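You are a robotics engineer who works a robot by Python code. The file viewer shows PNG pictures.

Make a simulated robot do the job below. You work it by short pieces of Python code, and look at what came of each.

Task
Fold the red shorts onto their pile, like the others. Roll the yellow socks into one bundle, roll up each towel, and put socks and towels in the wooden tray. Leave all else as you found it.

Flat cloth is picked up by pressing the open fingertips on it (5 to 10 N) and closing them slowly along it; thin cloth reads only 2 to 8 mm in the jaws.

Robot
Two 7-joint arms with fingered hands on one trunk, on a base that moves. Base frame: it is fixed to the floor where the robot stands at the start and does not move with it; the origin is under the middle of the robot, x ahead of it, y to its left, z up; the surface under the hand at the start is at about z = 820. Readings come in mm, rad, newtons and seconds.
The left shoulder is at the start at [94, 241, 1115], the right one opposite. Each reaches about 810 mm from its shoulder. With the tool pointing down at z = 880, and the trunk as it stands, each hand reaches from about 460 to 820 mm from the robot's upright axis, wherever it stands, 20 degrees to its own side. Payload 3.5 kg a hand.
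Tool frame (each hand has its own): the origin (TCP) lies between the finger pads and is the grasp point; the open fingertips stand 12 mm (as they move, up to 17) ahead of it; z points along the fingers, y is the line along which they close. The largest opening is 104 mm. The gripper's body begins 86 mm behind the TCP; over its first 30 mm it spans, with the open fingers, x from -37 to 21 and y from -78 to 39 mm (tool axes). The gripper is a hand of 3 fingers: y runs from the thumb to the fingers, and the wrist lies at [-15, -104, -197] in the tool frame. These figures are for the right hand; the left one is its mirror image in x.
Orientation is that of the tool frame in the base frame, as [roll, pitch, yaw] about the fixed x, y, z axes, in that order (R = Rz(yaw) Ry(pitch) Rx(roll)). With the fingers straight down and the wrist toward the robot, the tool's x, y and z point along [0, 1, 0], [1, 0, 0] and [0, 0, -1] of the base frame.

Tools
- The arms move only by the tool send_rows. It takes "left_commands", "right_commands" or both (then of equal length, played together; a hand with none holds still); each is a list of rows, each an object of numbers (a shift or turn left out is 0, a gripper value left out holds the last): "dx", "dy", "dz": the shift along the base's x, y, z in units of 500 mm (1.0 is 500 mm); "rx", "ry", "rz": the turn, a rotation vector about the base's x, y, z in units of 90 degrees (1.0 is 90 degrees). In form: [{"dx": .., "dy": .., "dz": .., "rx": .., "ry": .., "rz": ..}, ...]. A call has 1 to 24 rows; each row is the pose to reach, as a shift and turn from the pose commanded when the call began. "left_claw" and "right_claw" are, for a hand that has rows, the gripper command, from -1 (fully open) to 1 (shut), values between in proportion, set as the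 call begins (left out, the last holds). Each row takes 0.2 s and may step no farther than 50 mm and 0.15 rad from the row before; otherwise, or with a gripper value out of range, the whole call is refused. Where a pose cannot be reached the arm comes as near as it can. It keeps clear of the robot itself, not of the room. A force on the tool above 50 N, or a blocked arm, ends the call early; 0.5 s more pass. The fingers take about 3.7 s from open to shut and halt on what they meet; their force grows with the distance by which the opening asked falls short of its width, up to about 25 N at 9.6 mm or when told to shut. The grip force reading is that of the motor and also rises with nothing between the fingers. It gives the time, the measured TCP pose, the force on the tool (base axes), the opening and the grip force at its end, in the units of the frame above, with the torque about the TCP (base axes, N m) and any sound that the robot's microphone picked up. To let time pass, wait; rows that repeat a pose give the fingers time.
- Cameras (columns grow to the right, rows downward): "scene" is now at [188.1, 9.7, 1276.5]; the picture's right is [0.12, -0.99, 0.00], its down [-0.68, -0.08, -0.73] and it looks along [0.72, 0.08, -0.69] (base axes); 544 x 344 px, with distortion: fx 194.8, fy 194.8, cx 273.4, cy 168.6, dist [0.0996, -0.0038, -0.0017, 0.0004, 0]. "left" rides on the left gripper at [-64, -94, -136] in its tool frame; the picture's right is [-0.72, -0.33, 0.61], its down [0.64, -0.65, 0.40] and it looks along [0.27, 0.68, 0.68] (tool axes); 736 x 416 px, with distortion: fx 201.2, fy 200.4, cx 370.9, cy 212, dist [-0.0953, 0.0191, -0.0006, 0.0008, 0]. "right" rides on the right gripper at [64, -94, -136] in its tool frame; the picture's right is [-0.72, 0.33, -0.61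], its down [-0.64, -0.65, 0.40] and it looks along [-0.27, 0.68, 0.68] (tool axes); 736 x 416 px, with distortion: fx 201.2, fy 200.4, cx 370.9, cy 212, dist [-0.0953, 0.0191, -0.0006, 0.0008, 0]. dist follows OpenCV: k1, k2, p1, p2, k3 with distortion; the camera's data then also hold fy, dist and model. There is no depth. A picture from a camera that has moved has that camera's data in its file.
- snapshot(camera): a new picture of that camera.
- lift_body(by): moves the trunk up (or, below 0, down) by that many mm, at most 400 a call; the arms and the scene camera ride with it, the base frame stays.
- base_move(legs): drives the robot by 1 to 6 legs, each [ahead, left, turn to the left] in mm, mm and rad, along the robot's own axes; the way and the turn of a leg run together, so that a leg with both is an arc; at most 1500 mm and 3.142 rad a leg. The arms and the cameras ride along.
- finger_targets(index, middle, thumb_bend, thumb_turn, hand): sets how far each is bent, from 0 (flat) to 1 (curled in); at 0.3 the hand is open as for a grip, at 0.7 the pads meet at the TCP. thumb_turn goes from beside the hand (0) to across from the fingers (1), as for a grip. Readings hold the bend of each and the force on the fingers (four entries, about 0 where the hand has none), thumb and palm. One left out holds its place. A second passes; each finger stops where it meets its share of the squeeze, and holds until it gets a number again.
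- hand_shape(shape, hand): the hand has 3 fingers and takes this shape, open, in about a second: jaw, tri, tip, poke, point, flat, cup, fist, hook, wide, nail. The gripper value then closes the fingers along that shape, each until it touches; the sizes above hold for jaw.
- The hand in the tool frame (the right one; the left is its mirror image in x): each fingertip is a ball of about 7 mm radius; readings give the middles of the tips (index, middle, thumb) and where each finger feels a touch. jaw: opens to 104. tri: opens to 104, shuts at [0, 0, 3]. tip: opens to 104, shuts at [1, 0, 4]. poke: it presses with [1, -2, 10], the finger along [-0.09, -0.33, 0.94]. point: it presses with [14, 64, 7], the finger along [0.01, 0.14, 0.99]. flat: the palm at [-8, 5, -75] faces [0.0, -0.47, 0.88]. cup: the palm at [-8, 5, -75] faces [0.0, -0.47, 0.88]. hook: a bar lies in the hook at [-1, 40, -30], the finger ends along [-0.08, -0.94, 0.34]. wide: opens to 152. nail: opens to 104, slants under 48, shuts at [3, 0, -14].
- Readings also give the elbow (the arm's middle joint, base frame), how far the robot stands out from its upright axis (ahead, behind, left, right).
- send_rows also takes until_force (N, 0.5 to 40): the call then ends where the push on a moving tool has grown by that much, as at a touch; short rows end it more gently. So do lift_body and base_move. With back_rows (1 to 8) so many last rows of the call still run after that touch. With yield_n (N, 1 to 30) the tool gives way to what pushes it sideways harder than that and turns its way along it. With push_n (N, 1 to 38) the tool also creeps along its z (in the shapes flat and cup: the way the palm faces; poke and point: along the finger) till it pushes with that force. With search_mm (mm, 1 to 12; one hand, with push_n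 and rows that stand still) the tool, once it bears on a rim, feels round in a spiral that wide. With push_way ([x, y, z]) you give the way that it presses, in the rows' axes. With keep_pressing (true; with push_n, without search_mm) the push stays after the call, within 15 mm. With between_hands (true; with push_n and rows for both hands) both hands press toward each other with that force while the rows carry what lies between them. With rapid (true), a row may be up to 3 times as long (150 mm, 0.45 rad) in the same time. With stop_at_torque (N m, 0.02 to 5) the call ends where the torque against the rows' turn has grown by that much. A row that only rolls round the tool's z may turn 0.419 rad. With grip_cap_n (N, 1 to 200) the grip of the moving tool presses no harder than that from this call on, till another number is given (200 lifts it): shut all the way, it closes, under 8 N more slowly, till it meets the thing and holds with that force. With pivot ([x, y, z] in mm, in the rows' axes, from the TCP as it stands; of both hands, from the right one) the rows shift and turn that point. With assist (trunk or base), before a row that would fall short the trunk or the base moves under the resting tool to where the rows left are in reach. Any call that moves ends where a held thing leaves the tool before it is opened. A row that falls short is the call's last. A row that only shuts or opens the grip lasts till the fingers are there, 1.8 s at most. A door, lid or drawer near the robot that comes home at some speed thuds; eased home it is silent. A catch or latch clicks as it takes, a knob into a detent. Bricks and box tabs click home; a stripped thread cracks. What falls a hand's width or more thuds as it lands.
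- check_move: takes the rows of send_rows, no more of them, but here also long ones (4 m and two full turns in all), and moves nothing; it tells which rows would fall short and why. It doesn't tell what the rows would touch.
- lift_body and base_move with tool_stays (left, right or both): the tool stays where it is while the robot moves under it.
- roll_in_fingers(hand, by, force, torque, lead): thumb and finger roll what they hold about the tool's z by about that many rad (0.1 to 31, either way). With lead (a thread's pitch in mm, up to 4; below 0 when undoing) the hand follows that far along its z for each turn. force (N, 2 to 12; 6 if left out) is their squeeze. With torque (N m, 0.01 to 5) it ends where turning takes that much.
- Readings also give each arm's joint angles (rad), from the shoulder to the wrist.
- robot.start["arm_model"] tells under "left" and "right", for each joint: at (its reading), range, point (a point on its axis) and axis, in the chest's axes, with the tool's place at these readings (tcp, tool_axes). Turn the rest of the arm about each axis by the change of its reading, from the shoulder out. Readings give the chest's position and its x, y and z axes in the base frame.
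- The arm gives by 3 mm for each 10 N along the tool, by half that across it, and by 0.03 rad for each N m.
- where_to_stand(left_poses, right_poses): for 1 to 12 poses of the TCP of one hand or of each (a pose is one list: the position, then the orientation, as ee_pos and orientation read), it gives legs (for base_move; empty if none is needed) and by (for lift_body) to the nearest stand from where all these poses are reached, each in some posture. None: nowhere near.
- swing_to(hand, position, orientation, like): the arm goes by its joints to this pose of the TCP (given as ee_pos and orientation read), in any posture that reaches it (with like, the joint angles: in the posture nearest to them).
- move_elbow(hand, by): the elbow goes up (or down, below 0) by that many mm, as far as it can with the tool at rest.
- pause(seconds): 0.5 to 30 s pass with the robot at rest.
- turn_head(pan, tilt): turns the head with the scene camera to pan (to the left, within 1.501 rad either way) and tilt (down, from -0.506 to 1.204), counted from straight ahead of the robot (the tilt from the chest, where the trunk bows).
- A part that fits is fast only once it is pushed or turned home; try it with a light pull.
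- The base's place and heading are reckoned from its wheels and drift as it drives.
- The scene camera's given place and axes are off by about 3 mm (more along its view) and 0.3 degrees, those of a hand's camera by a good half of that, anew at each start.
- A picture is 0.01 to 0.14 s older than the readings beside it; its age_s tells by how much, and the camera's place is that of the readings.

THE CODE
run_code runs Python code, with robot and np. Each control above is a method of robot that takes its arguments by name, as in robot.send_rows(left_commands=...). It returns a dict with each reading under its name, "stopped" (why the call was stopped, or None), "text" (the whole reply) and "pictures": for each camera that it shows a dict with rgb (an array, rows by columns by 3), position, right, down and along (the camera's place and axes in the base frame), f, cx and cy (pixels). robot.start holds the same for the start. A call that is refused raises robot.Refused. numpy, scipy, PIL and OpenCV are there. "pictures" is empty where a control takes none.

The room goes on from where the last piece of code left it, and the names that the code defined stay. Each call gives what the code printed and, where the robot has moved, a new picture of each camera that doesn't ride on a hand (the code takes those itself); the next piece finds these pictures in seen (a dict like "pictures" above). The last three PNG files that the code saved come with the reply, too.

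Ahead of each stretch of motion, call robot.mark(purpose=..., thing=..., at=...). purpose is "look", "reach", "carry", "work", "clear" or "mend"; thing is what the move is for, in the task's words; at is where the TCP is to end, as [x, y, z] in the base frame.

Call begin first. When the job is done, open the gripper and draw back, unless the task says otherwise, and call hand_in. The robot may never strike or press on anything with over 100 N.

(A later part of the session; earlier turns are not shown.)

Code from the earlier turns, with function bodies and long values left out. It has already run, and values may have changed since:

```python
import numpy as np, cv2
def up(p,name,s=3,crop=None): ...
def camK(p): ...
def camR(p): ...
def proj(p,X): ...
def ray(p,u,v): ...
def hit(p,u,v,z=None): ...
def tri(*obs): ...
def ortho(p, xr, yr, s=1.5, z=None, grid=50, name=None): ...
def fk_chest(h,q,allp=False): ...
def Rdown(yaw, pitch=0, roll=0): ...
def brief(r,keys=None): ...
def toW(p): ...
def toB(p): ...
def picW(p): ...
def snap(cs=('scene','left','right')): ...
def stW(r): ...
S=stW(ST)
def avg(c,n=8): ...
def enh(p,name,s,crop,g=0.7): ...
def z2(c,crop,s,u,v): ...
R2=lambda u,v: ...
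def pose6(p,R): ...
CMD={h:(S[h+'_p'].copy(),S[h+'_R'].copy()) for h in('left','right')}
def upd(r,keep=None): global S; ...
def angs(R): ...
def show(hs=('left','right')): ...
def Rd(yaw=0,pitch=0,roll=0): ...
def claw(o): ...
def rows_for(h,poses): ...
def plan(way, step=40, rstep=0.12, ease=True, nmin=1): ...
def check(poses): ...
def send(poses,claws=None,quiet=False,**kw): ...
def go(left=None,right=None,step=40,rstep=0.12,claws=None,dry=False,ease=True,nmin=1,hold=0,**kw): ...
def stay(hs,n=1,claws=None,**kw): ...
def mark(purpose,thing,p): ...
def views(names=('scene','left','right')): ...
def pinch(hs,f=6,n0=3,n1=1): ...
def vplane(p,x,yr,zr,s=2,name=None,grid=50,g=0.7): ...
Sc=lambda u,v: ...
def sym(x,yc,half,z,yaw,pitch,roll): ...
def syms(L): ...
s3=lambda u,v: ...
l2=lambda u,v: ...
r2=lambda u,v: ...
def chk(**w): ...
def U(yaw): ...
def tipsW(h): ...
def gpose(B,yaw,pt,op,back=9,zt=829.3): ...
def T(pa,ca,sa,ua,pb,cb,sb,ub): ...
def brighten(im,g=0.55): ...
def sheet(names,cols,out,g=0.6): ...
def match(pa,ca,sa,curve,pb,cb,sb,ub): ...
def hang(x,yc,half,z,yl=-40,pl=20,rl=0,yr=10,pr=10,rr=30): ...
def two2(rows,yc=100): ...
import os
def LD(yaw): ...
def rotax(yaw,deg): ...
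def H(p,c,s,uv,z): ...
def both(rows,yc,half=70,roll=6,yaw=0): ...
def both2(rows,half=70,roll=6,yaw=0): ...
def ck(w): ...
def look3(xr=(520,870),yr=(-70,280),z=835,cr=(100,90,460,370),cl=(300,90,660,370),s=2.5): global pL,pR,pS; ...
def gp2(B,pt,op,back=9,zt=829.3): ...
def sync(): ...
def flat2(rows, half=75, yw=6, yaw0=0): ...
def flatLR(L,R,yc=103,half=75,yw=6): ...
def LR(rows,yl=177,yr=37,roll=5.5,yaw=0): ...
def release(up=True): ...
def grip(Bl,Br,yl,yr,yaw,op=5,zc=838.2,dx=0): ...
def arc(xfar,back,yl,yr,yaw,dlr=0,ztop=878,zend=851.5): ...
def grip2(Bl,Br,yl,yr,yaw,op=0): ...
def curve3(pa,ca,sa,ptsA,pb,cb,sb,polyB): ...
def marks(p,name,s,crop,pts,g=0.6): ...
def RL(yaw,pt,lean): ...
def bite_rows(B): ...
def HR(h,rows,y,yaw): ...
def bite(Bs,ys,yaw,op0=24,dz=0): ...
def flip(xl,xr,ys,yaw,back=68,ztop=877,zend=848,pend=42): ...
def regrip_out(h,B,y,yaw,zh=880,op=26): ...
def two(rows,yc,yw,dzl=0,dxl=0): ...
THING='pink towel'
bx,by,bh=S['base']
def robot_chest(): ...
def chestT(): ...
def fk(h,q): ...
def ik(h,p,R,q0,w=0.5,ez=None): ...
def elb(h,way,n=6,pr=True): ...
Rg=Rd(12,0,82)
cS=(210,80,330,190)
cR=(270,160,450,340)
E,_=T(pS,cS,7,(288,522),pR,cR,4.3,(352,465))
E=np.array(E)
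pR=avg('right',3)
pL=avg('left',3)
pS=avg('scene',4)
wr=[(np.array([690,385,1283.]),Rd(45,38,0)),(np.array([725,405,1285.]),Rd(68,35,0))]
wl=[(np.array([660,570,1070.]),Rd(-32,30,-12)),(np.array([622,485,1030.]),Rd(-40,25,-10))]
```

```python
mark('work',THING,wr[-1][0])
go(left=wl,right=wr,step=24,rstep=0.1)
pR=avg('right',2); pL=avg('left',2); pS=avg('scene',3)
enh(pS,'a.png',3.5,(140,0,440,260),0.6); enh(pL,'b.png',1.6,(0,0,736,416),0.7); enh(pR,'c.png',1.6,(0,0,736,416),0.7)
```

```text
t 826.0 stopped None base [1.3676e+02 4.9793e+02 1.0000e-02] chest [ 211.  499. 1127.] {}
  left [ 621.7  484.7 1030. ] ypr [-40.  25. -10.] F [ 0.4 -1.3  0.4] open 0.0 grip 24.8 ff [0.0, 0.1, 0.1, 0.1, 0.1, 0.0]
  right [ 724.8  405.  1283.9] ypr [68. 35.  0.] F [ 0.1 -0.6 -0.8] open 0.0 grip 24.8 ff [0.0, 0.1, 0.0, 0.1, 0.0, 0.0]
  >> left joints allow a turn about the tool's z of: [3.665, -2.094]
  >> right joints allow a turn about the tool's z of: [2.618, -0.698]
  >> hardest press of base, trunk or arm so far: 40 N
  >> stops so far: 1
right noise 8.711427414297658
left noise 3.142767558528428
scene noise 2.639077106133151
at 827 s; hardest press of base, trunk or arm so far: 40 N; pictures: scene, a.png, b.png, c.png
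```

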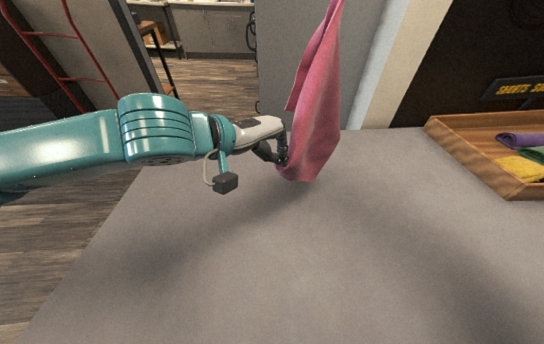

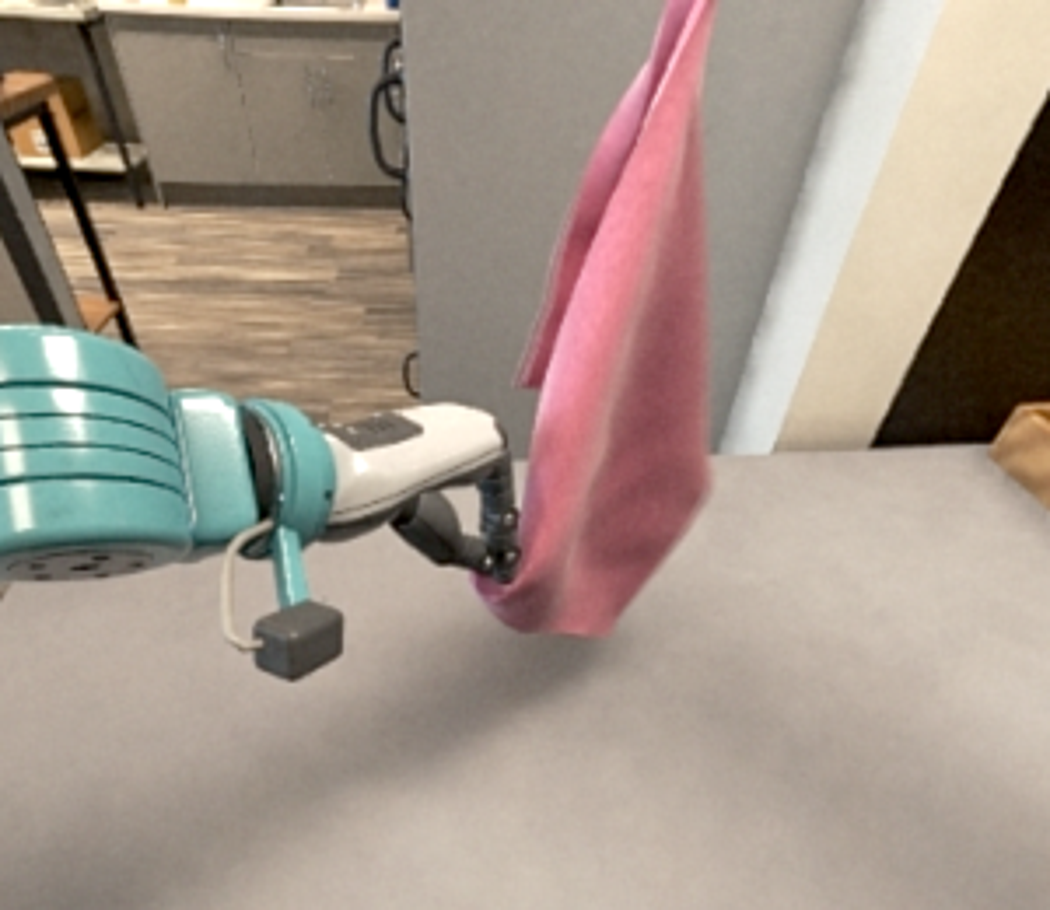

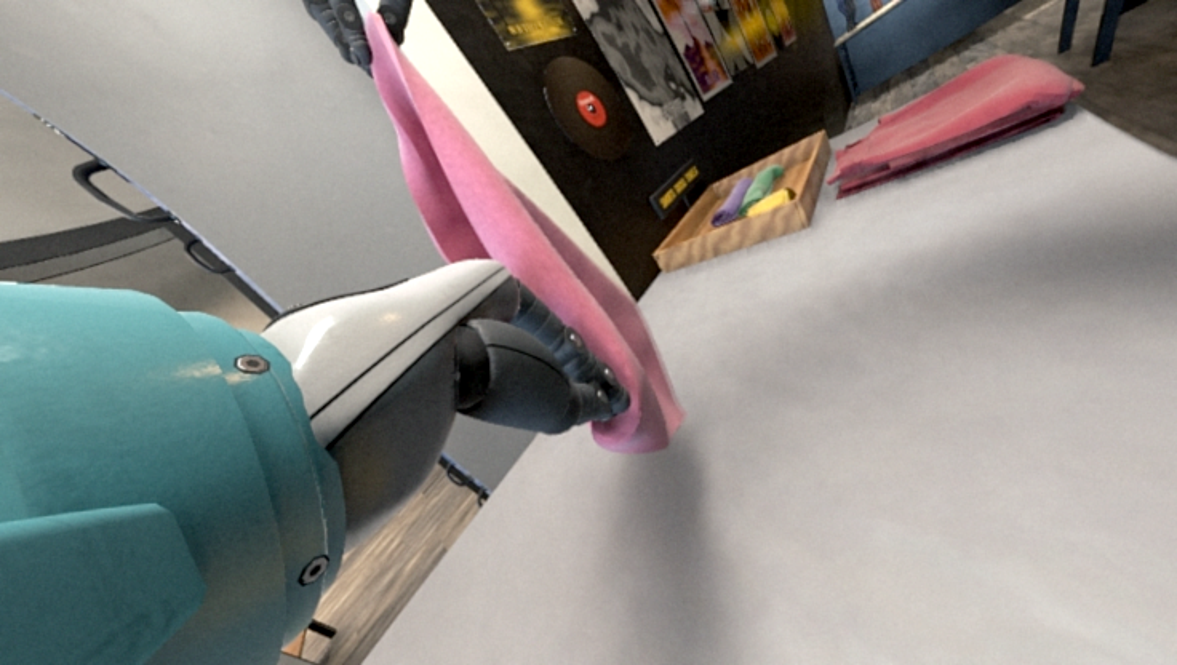

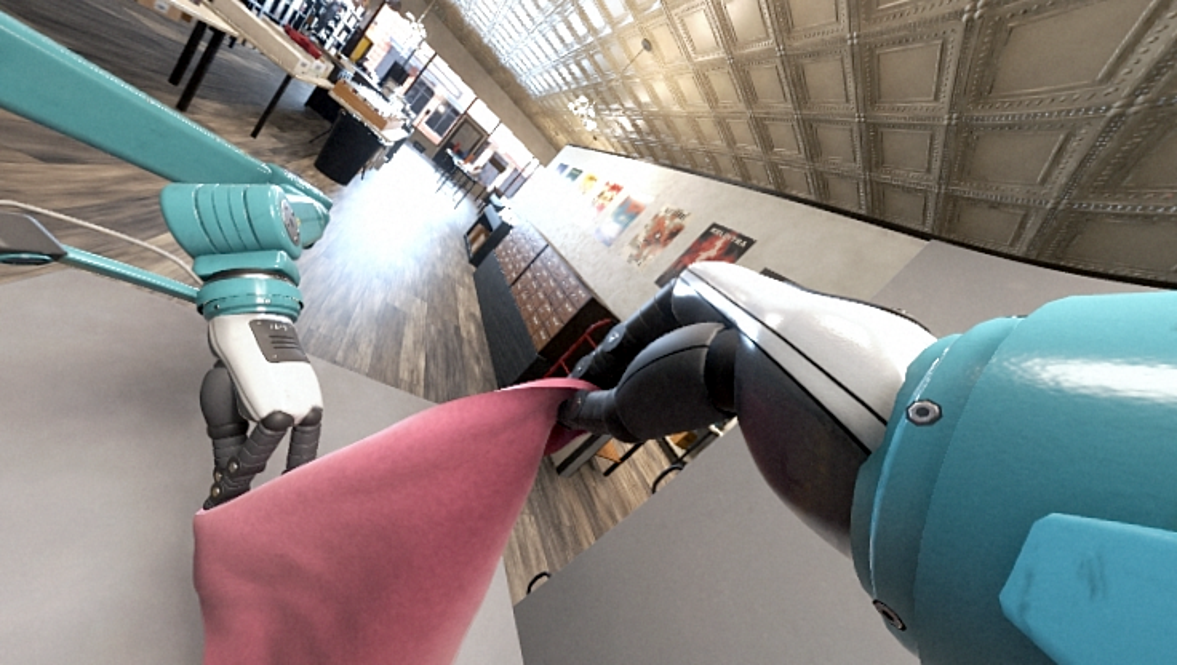

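```python
sync()
wl=[(np.array([590,440,1045.]),Rd(-45,25,-10)),(np.array([605,375,1038.]),Rd(-50,25,-10)),(np.array([655,335,1020.]),Rd(-45,22,-10))]
print(ck(dict(left=wl))); elb('left',wl,n=3)
t=ck(dict(left=wl))
if 'short' not in t:
    go(left=wl,step=22,rstep=0.1)
    pR=avg('right',2); pL=avg('left',2); pS=avg('scene',3)
    enh(pS,'a.png',3.5,(140,0,440,260),0.6); enh(pL,'b.png',1.6,(0,0,736,416),0.7); enh(pR,'c.png',1.6,(0,0,736,416),0.7)
```

```text
every row is in reach
   left (0.0, [501.0, 868.0, 1097.0], [501.0, 599.0, 1175.0], [1.65, 0.51, -1.25, 2.21, 0.87, -1.04, 1.03])
   left (0.0, [520.0, 812.0, 1096.0], [530.0, 541.0, 1168.0], [1.65, 0.32, -1.3, 1.99, 0.88, -0.95, 0.93])
   left (0.0, [529.0, 759.0, 1098.0], [571.0, 489.0, 1159.0], [1.67, 0.14, -1.34, 1.7, 0.87, -0.94, 0.91])
t 831.4 stopped None base [1.3676e+02 4.9793e+02 1.0000e-02] chest [ 211.  499. 1127.] {}
  left [ 655.6  335.4 1020.7] ypr [-45.  22. -10.] F [0.6 0.1 2.7] open 0.0 grip 24.8 ff [0.1, 0.1, 0.1, 0.0, 0.0, 0.0]
  >> left joints allow a turn about the tool's z of: [1.745, -1.745]
  >> hardest press of base, trunk or arm so far: 40 N
  >> stops so far: 1
right noise 7.452999799679487
left noise 2.4560438005156078
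scene noise 2.6429156691746467
at 832 s; hardest press of base, trunk or arm so far: 40 N; pictures: scene, a.png, b.png, c.png
```

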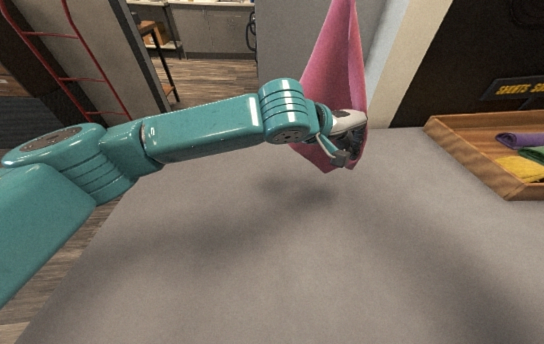

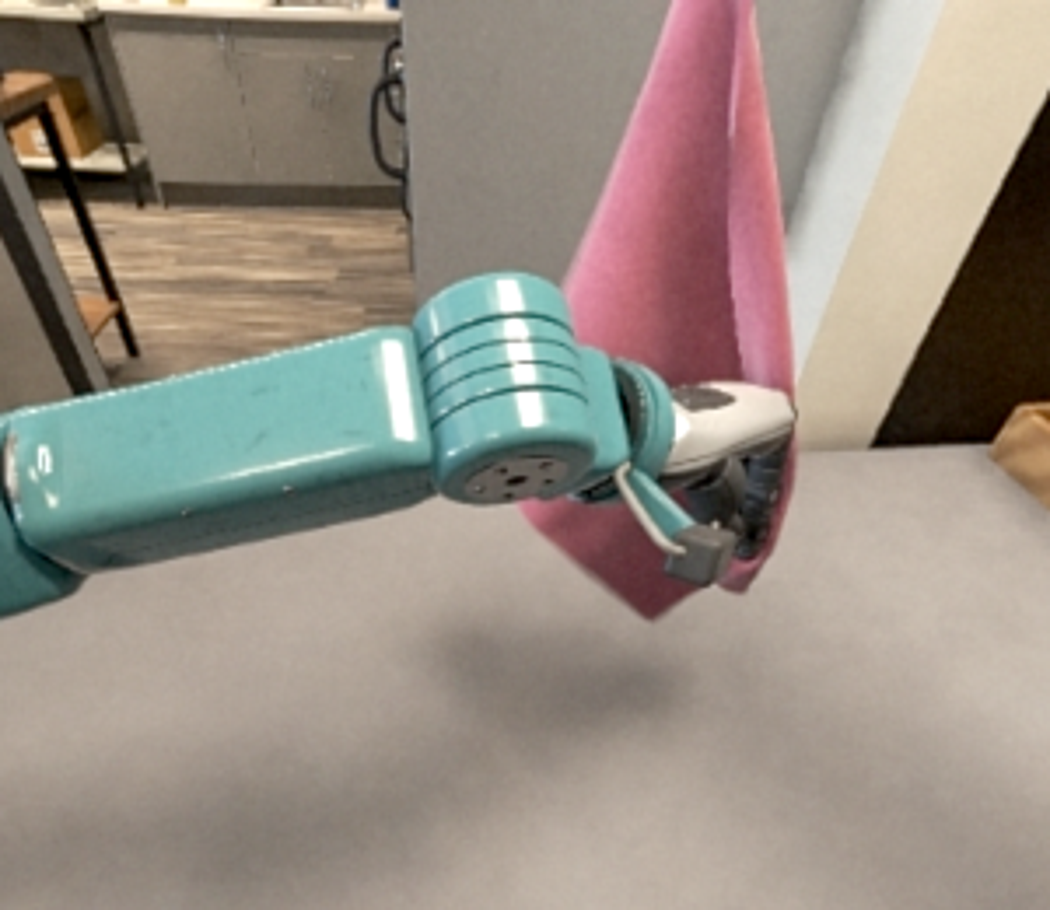

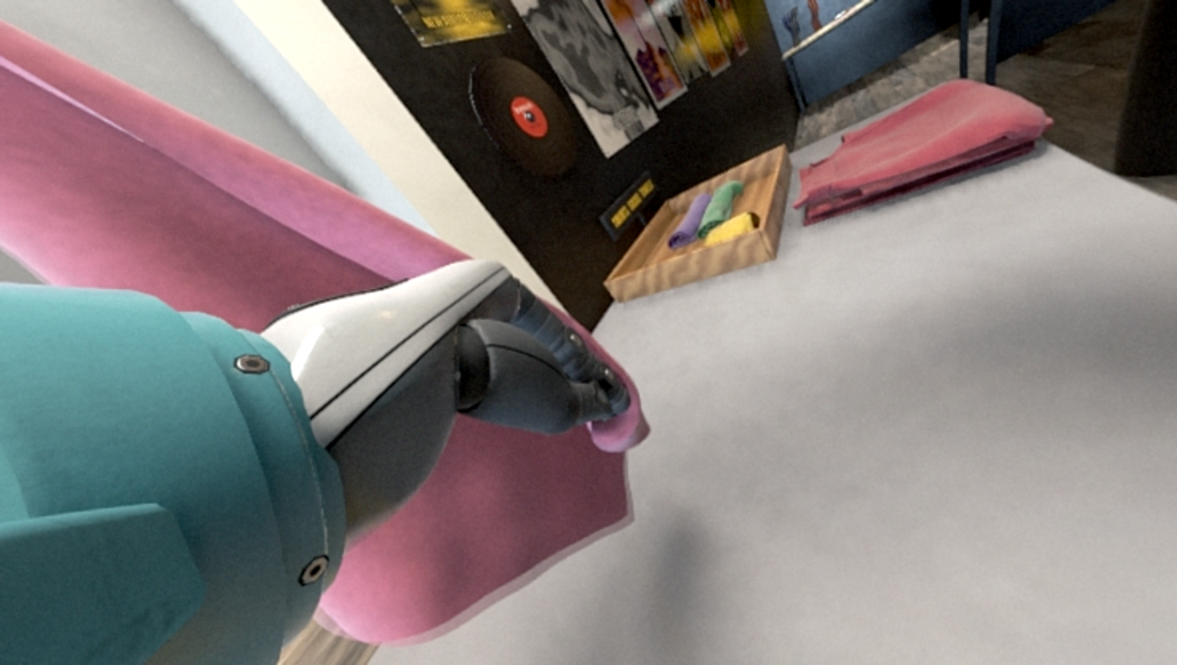

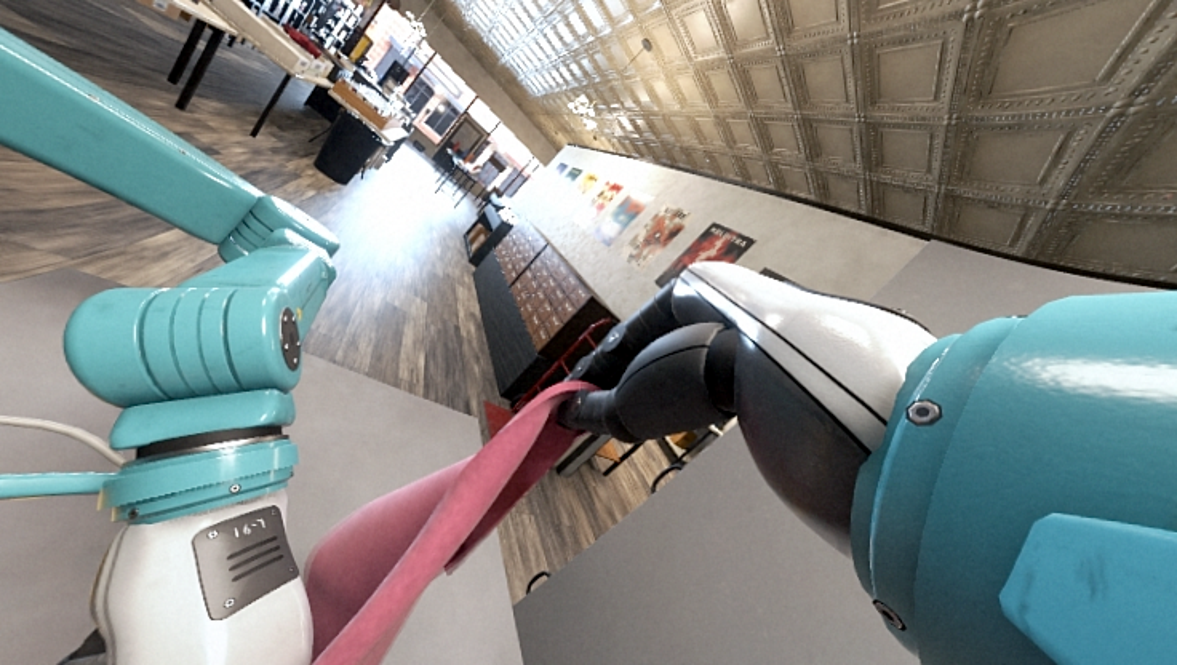

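```python
sync()
p,R=CMD['left']
wl=[(p+[-25,22,12],R),(np.array([570,440,1055.]),Rd(-42,24,-12)),(np.array([585,560,1085.]),Rd(-38,25,-20)),(np.array([630,620,1100.]),Rd(-35,25,-30))]
print(ck(dict(left=wl))); elb('left',wl,n=2)
mark('clear',THING,wl[-1][0])
go(left=[(p+[-3,3,3],R)],claws={'left':24},hold=2,quiet=True)
go(left=wl,step=28,claws={'left':40})
r=robot.pause(seconds=2.5)
pR=avg('right',2); pL=avg('left',3); pS=avg('scene',4)
cS=(250,0,400,210); cL=(250,0,650,330)
enh(pS,'a.png',5,cS,0.6); enh(pL,'b.png',3,cL,0.7)
```

```text
every row is in reach
   left (0.0, [526.0, 782.0, 1101.0], [547.0, 512.0, 1171.0], [1.68, 0.22, -1.31, 1.85, 0.88, -1.0, 0.96])
   left (0.0, [503.0, 863.0, 1101.0], [479.0, 597.0, 1186.0], [1.66, 0.49, -1.21, 2.27, 0.88, -1.13, 1.13])
   left (0.0, [416.0, 976.0, 1102.0], [501.0, 730.0, 1204.0], [1.59, 0.96, -1.03, 2.32, 1.31, -0.88, 0.82])
   left (0.0, [388.0, 994.0, 1089.0], [560.0, 805.0, 1204.0], [1.47, 1.06, -0.9, 2.06, 1.77, -0.81, 0.37])
t 839.7 stopped None base [1.3676e+02 4.9793e+02 1.0000e-02] chest [ 211.  499. 1127.] {}
  left [ 629.8  619.5 1099.6] ypr [-35.  25. -30.] F [ 0.5 -1.3 -0.9] open 38.7 grip 0.0 ff [0.0, 0.0, 0.0, 0.1, 0.0, 0.0]
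  >> left joints allow a turn about the tool's z of: [3.142, -3.316]
  >> hardest press of base, trunk or arm so far: 40 N
  >> stops so far: 1
right noise 3.9124142105629875
left noise 4.153280030657748
scene noise 2.5864113087095304
at 843 s; hardest press of base, trunk or arm so far: 40 N; pictures: scene, a.png, b.png
```

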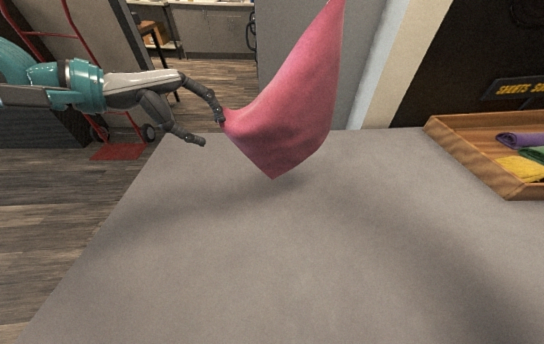

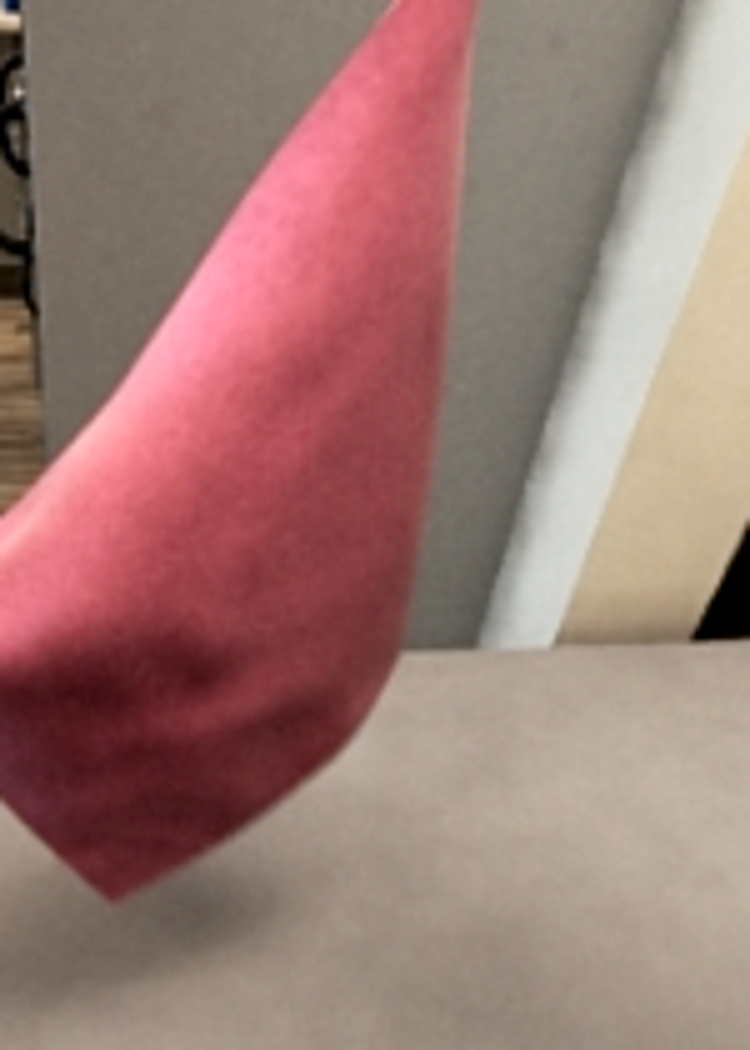

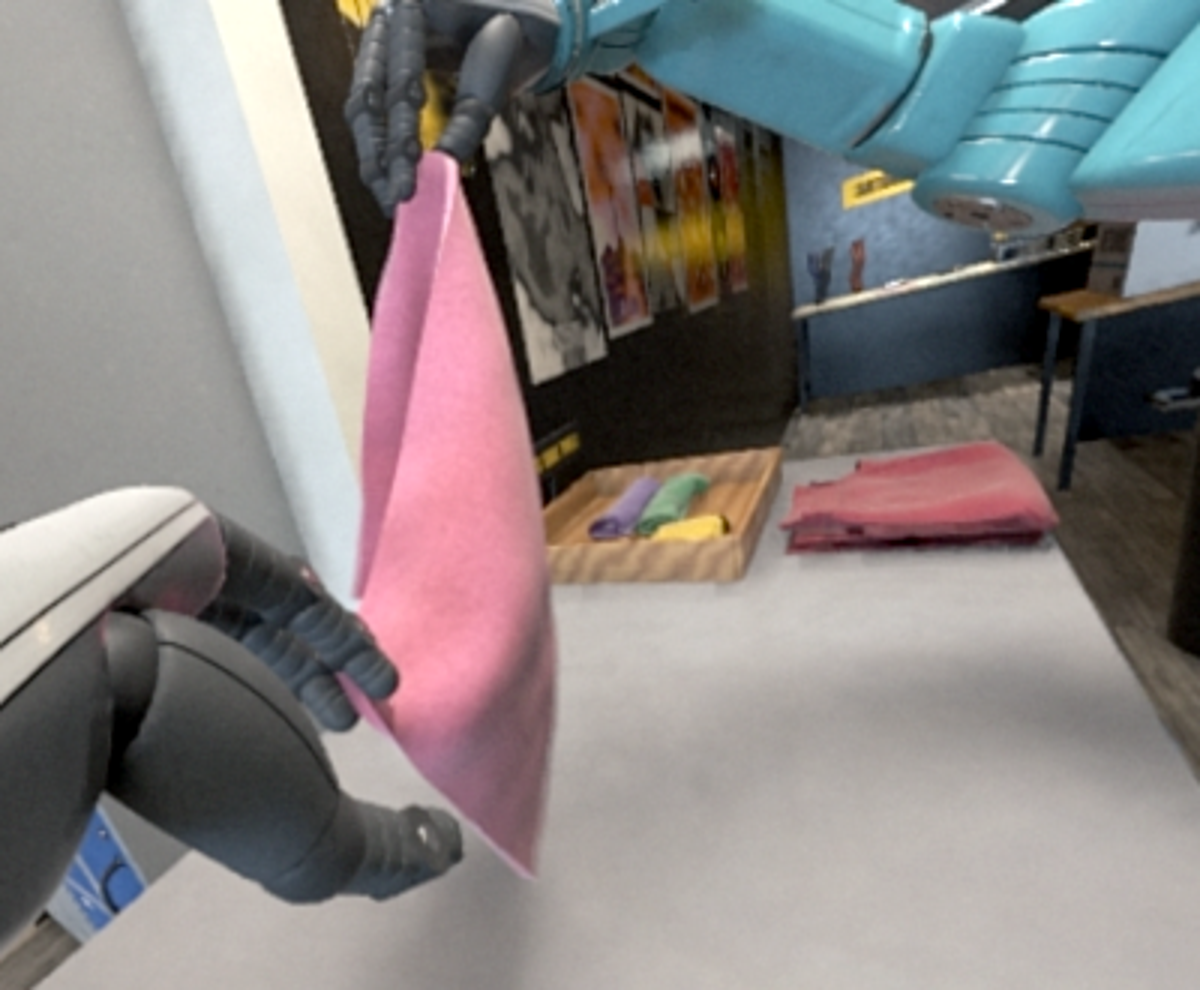

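```python
sync()
wl=[(np.array([590,550,1080.]),Rd(-38,25,-20)),(np.array([580,440,1050.]),Rd(-44,24,-12)),(np.array([635,350,1022.]),Rd(-45,20,-10))]
print(ck(dict(left=wl)))
mark('mend',THING,wl[-1][0])
go(left=wl,step=30,quiet=True)
r=robot.finger_targets(hand='left',index=0.72,middle=0.32,thumb_bend=0.4); upd(r); show(); print(S['left_fingertips'])
pR=avg('right',2); pL=avg('left',2); pS=avg('scene',3)
enh(pS,'a.png',3.5,(140,0,440,260),0.6); enh(pL,'b.png',3,(250,100,650,416),0.7)
```

```text
every row is in reach
t 847.9 stopped None base [1.3676e+02 4.9793e+02 1.0000e-02] chest [ 211.  499. 1126.] {}
  left [ 634.5  350.1 1021.8] ypr [-45.  20. -10.] F [ 1.  -0.2 -0.5] open 35.0 grip 0.0 ff [0.1, 0.0, 0.1, 0.1, 0.1, 0.1]
  right [ 725.   404.8 1284.7] ypr [68. 35.  0.] F [ 0.5 -0.7  0.2] open 0.0 grip 25.2 ff [0.0, 0.0, 0.0, 0.1, 0.0, 0.1]
  >> hardest press of base, trunk or arm so far: 40 N
  >> stops so far: 1
[[-5.9, 2.0, 1.9], [10.7, 55.6, 4.0], [2.5, -47.4, 3.1]]
right noise 6.599415586677815
left noise 5.526067795429208
scene noise 2.7153015275877794
at 849 s; hardest press of base, trunk or arm so far: 40 N; pictures: scene, a.png, b.png
```

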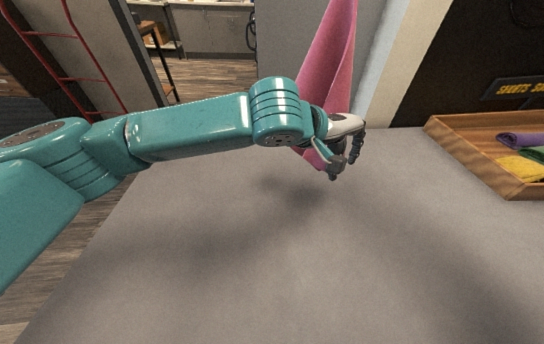

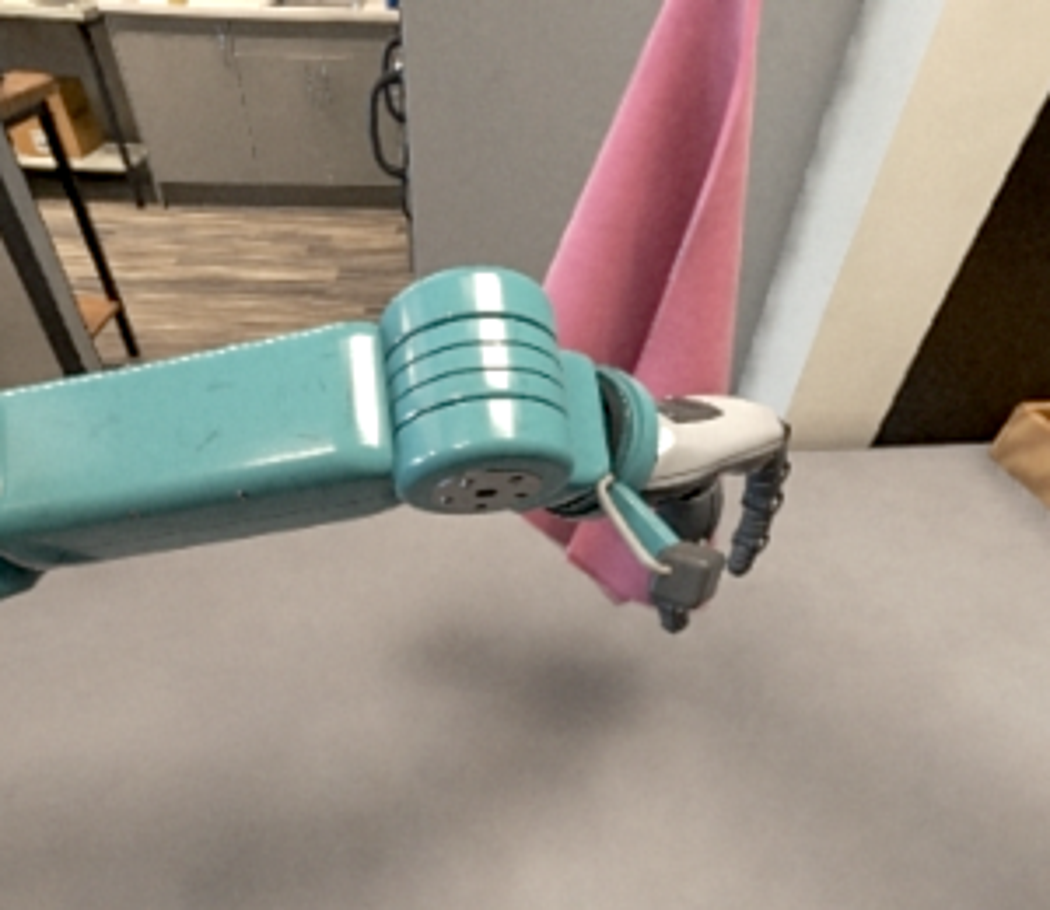

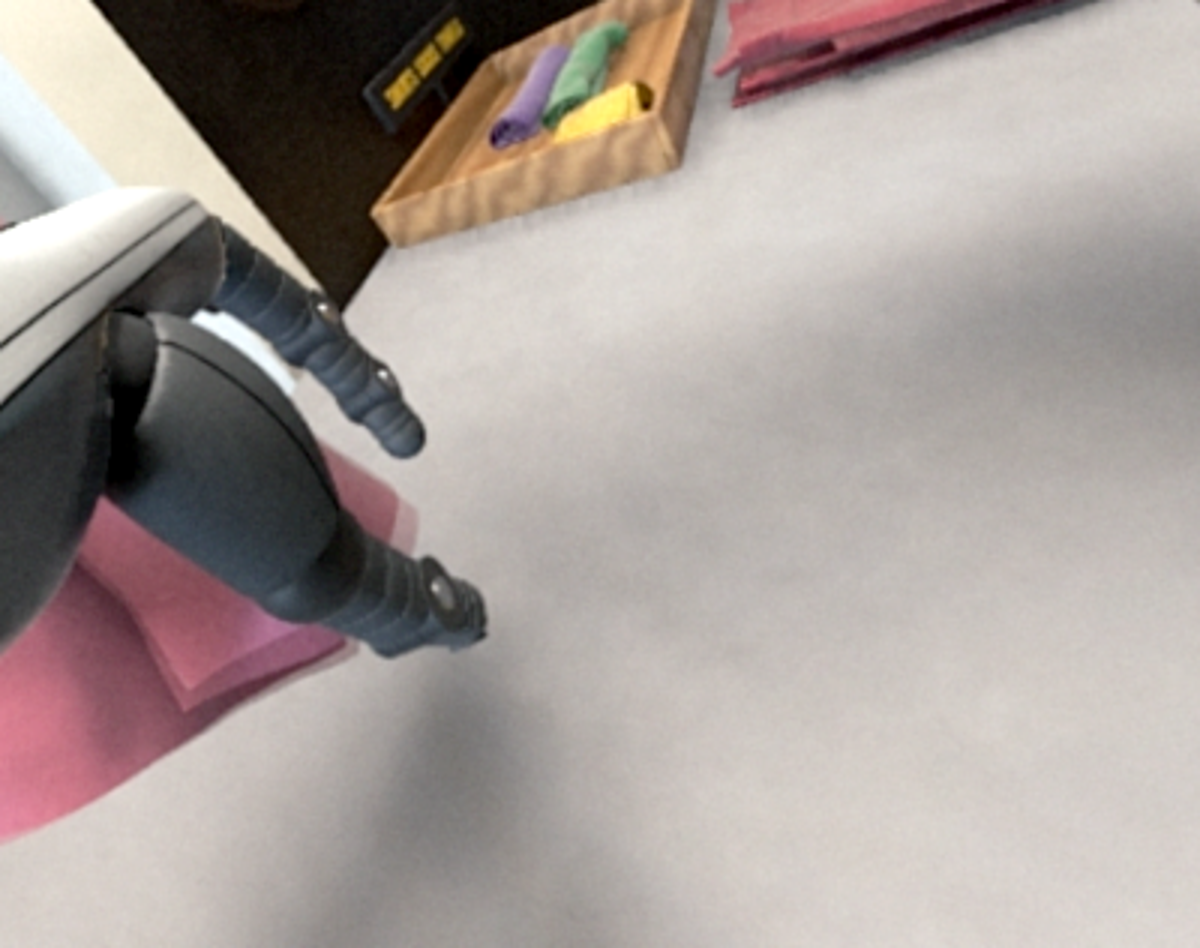

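```python
sync()
wl=[(np.array([590,380,1040.]),Rd(-45,22,-10)),(np.array([565,460,1060.]),Rd(-42,24,-12)),(np.array([585,560,1085.]),Rd(-38,25,-20)),(np.array([630,610,1100.]),Rd(-35,25,-30))]
print(ck(dict(left=wl)))
mark('reach',THING,wl[-1][0])
go(left=wl,step=28,claws={'left':40})
r=robot.pause(seconds=1.5)
pR=avg('right',2); pL=avg('left',3); pS=avg('scene',4)
cS=(250,0,400,210); cL=(250,0,650,330)
enh(pS,'a.png',5,cS,0.6); enh(pL,'b.png',3,cL,0.7)
```

```text
every row is in reach
t 855.1 stopped None base [1.3676e+02 4.9793e+02 1.0000e-02] chest [ 211.  499. 1127.] {}
  left [ 630.9  609.9 1099.6] ypr [-35.  25. -30.] F [ 0.3 -1.  -0.4] open 39.8 grip 0.1 ff [0.1, 0.1, 0.0, 0.0, 0.1, 0.1]
  >> left joints allow a turn about the tool's z of: [3.142, -3.316]
  >> hardest press of base, trunk or arm so far: 40 N
  >> stops so far: 1
right noise 5.778315957706243
left noise 2.8741976292502787
scene noise 2.4437770747834016
at 857 s; hardest press of base, trunk or arm so far: 40 N; pictures: scene, a.png, b.png
```

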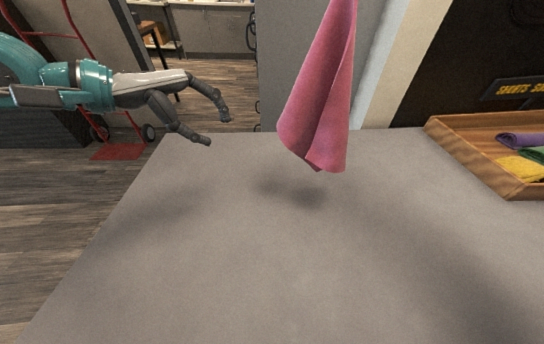

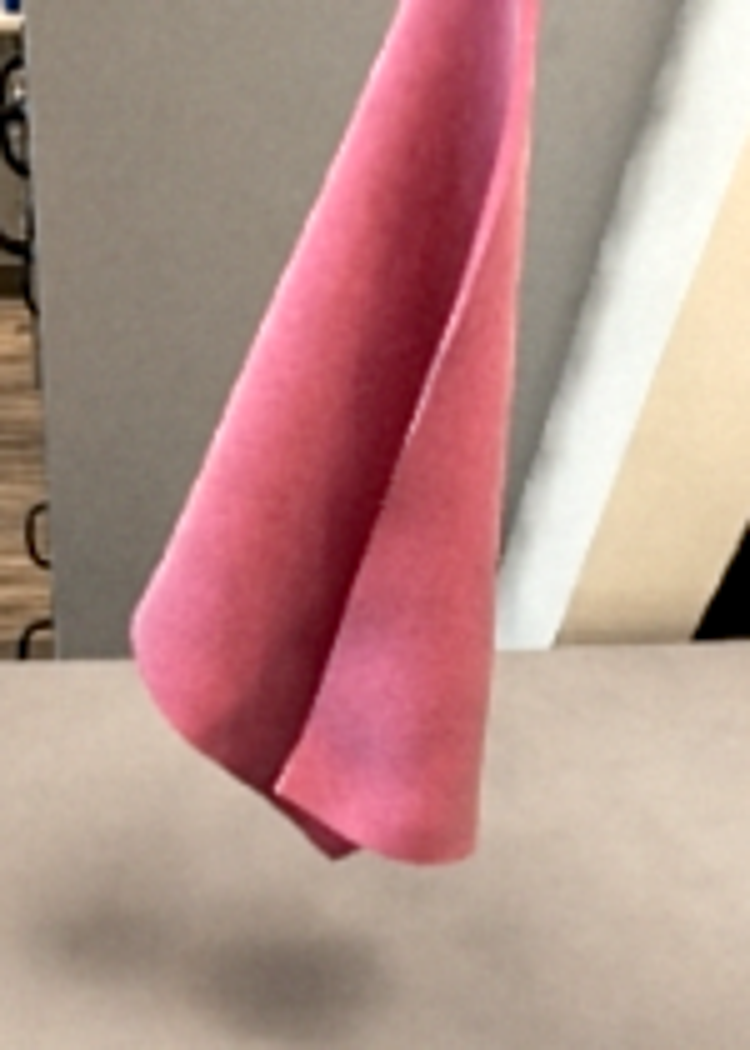

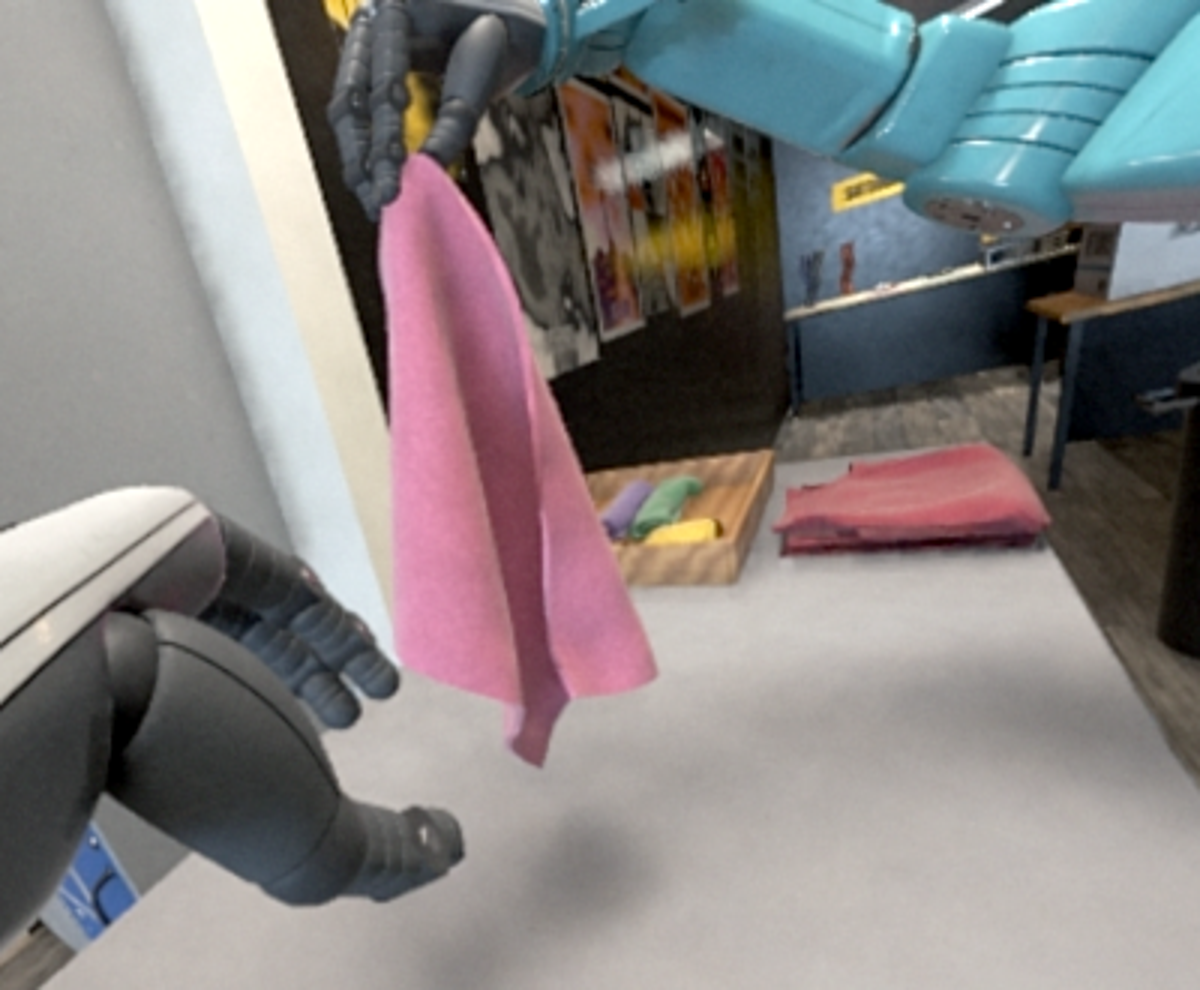

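```python
sync()
enh(pR,'c.png',3,(150,150,450,416),0.7)
print('leftfold',T(pS,cS,5,(132,630),pL,cL,3,(430,680)),'A',T(pS,cS,5,(278,792),pL,cL,3,(570,698)),'D',T(pS,cS,5,(335,858),pL,cL,3,(542,766)),'rf',T(pS,cS,5,(455,860),pL,cL,3,(657,678)))
for x_,y_,z_,yw_,pt_ in [(450,30,1300,130,20),(450,30,1300,145,20),(450,60,1300,145,10),(430,60,1300,155,10),(470,0,1300,145,30),(450,30,1300,145,35)]:
    w=[(np.array([bx+x_,by+y_,z_]),Rd(yw_,pt_,0))]
    print(x_,y_,z_,yw_,pt_,ck(dict(right=w))[:150]); elb('right',w,n=5)
for rl in(-30,-45,-60):
    w=[(np.array([bx+470,by+90,1075]),Rd(-100,0,rl))]
    print(rl,w[0][1][:,2].round(2),ck(dict(left=w))[:150]); elb('left',w,n=5)
```

```text
leftfold (array([ 708. ,  501.1, 1055.2]), [3.1, 3.1]) A (array([ 667.4,  433.4, 1002.1]), [1.6, 1.6]) D (array([729.5, 383.7, 901.3]), [1.0, 1.0]) rf (array([648. , 353.8, 973.8]), [2.3, 2.3])
450 30 1300 130 20 right hand would fall short: row 7 (row 7: joint 5, 6 at its end (1 is at the shoulder); short by 15.0 mm and 0.105 rad; the last pose is in reach wit
   right (8.0, [478.0, 323.0, 1291.0], [697.0, 405.0, 1445.0], [2.36, -0.11, -1.45, 0.28, 2.86, -2.01, -1.17])
450 30 1300 145 20 right hand would fall short: row 6, 7, 8 (row 6: joint 5 at its end (1 is at the shoulder); short by 25.0 mm and 0.209 rad; no clear posture reaches t
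   right (36.3, [487.0, 306.0, 1283.0], [696.0, 416.0, 1433.0], [2.32, -0.05, -1.38, 0.45, 2.86, -2.01, -1.26])
450 60 1300 145 10 right hand would fall short: row 6, 7, 8, 9 (row 6: the arm is stretched; short by 19.0 mm and 0.14 rad; no clear posture reaches the last pose from h
   right (42.7, [466.0, 338.0, 1300.0], [667.0, 455.0, 1457.0], [2.42, -0.16, -1.54, 0.37, 2.86, -2.01, -1.35])
430 60 1300 155 10 right hand would fall short: row 6, 7, 8, 9 (row 6: joint 6 at its end (1 is at the shoulder); short by 26.0 mm and 0.192 rad; no clear posture reache
   right (49.3, [468.0, 327.0, 1302.0], [654.0, 470.0, 1455.0], [2.42, -0.12, -1.48, 0.51, 2.86, -2.01, -1.4])
470 0 1300 145 30 right hand would fall short: row 5, 6, 7, 8 (row 5: the arm is stretched; short by 8.0 mm and 0.07 rad; no clear posture reaches the last pose from he
   right (41.7, [504.0, 281.0, 1259.0], [729.0, 371.0, 1399.0], [2.21, 0.03, -1.24, 0.47, 2.86, -2.01, -1.2])
450 30 1300 145 35 right hand would fall short: row 6, 7, 8 (row 6: the arm is stretched; short by 17.0 mm and 0.122 rad; no clear posture reaches the last pose from her
   right (29.1, [503.0, 309.0, 1253.0], [730.0, 403.0, 1387.0], [2.18, -0.07, -1.16, 0.39, 2.86, -2.01, -1.16])
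-30 [-0.49  0.09 -0.87] every row is in reach
   left (0.0, [520.0, 816.0, 1132.0], [735.0, 671.0, 1238.0], [1.76, 0.32, -1.09, 1.1, 2.19, -1.89, -0.53])
-45 [-0.7   0.12 -0.71] every row is in reach
   left (0.0, [526.0, 783.0, 1145.0], [773.0, 665.0, 1204.0], [1.82, 0.22, -1.31, 0.8, 2.42, -2.01, -0.56])
-60 [-0.85  0.15 -0.5 ] left hand would fall short: row 8 (row 8: joint 5, 6 at its end (1 is at the shoulder); short by 2.0 mm and 0.105 rad; no clear posture reaches the la
   left (14.6, [526.0, 774.0, 1158.0], [785.0, 668.0, 1164.0], [1.91, 0.19, -1.75, 0.71, 2.86, -2.01, -0.57])
at 857 s; hardest press of base, trunk or arm so far: 40 N; pictures: scene, c.png
```

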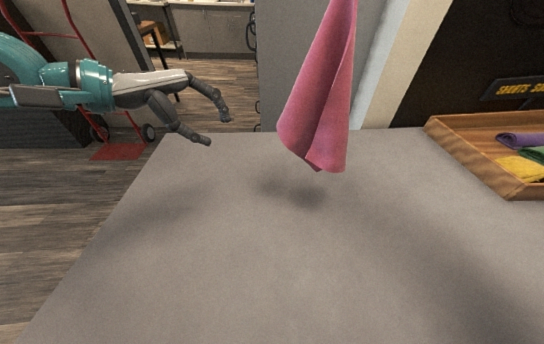

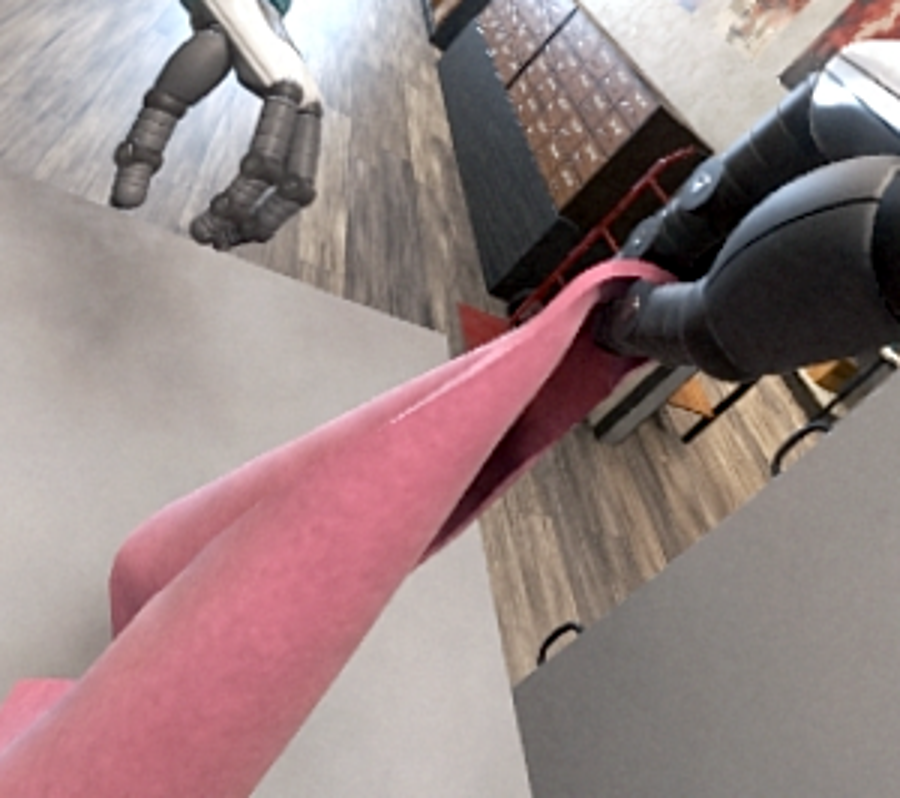

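```python
for x_,y_,z_,yw_,pt_,rl_ in [(455,-25,1300,118,25,0),(455,-25,1280,122,20,0),(455,-25,1280,125,20,20),(455,-25,1280,130,10,25),(455,-25,1260,130,25,25)]:
    w=[(np.array([bx+x_,by+y_,z_]),Rd(yw_,pt_,rl_))]
    print(x_,y_,z_,yw_,pt_,rl_,ck(dict(right=w))[:150]); elb('right',w,n=5)
wl=[(np.array([bx+510,by+190,1110]),Rd(-90,0,-35)),(np.array([bx+510,by+20,1085]),Rd(-105,0,-35)),(np.array([bx+445,by+42,1075]),Rd(-105,0,-40))]
print(ck(dict(left=wl))[:250]); elb('left',wl,n=4)
```

```text
455 -25 1300 118 25 0 every row is in reach
   right (0.0, [500.0, 212.0, 1260.0], [689.0, 323.0, 1435.0], [2.21, 0.25, -1.14, 0.82, 2.62, -1.75, -0.89])
455 -25 1280 122 20 0 every row is in reach
   right (0.0, [501.0, 224.0, 1261.0], [692.0, 341.0, 1430.0], [2.21, 0.21, -1.16, 0.79, 2.59, -1.83, -0.95])
455 -25 1280 125 20 20 right hand would fall short: row 6, 7, 8 (row 6: joint 5, 6 at its end (1 is at the shoulder); short by 15.0 mm and 0.14 rad; no clear posture reaches
   right (29.1, [502.0, 263.0, 1264.0], [722.0, 368.0, 1402.0], [2.24, 0.09, -1.38, 0.58, 2.86, -2.01, -0.89])
455 -25 1280 130 10 25 right hand would fall short: row 5, 6, 7, 8 (row 5: the arm is stretched; short by 21.0 mm and 0.209 rad; no clear posture reaches the last pose from 
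   right (55.3, [494.0, 262.0, 1278.0], [701.0, 392.0, 1414.0], [2.31, 0.1, -1.5, 0.67, 2.86, -2.01, -0.9])
455 -25 1260 130 25 25 right hand would fall short: row 5, 6, 7, 8 (row 5: joint 6 at its end (1 is at the shoulder); short by 8.0 mm and 0.07 rad; no clear posture reaches 
   right (40.1, [516.0, 259.0, 1234.0], [737.0, 377.0, 1359.0], [2.12, 0.11, -1.28, 0.66, 2.86, -2.01, -0.86])
left hand would fall short: row 8, 9 (row 8: joint 5, 6 at its end (1 is at the shoulder); short by 10.0 mm and 0.017 rad; another posture of the arm reaches the last pose; with assist the robot looks for a place from which the ro
   left (0.0, [504.0, 838.0, 1195.0], [772.0, 792.0, 1263.0], [2.03, 0.41, -1.59, 0.69, 2.55, -2.01, -0.77])
   left (13.1, [516.0, 675.0, 1188.0], [779.0, 595.0, 1239.0], [2.03, -0.14, -1.95, 0.28, 2.86, -2.01, -0.97])
   left (0.0, [516.0, 769.0, 1209.0], [742.0, 605.0, 1216.0], [2.09, 0.17, -1.87, 0.96, 2.86, -1.75, -0.78])
at 857 s; hardest press of base, trunk or arm so far: 40 N; pictures: scene
```

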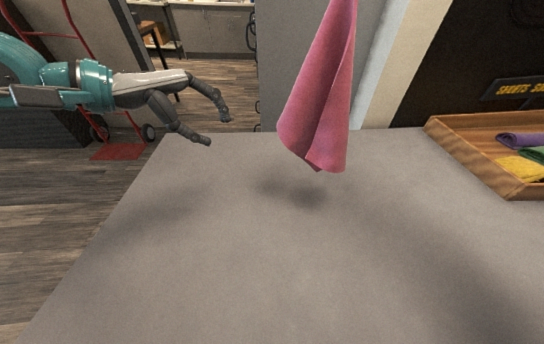

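```python
sync()
wr=[(np.array([bx+415,by-20,1285]),Rd(121,22,0))]
wl=[(np.array([bx+490,by+185,1115]),Rd(-90,0,-30))]
t=ck(dict(left=wl,right=wr)); print(t[:250]); elb('right',wr,n=5); elb('left',wl,n=5)
if 'short' not in t:
    mark('reach',THING,[bx+410,by+50,1065])
    go(left=wl,right=wr,step=16,rstep=0.08)
    r=robot.pause(seconds=3)
    pR=avg('right',2); pL=avg('left',3); pS=avg('scene',4)
    cS=(160,0,380,260); cL=(250,0,650,400)
    enh(pS,'a.png',4,cS,0.6); enh(pL,'b.png',2.6,cL,0.7); enh(pR,'c.png',2.5,(100,130,500,416),0.7)
```

```text
every row is in reach
   right (0.0, [499.0, 187.0, 1252.0], [653.0, 339.0, 1429.0], [2.19, 0.34, -1.14, 1.1, 2.64, -1.65, -0.82])
   left (0.0, [501.0, 867.0, 1154.0], [738.0, 787.0, 1278.0], [1.83, 0.5, -1.05, 1.0, 2.21, -2.01, -0.53])
t 860.2 stopped None base [1.3676e+02 4.9793e+02 1.0000e-02] chest [ 210.  499. 1130.] {}
  left [ 626.3  683.4 1115.3] ypr [-90.  -0. -30.] F [ 0.2 -0.5  1.7] open 39.8 grip 0.0 ff [0.0, 0.1, 0.0, 0.0, 0.0, 0.1]
  right [ 552.3  478.5 1285. ] ypr [121.  22.   0.] F [ 0.2 -0.5 -0.3] open 0.0 grip 25.1 ff [0.0, 0.0, 0.1, 0.0, 0.0, 0.1]
  >> left joints allow a turn about the tool's z of: [0.175, -2.967]
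  >> right joints allow a turn about the tool's z of: [3.142, -0.349]
  >> hardest press of base, trunk or arm so far: 40 N
  >> stops so far: 1
right noise 4.782530309364549
left noise 1.853785622212932
scene noise 2.6108391757865936
at 864 s; hardest press of base, trunk or arm so far: 40 N; pictures: scene, a.png, b.png, c.png
```

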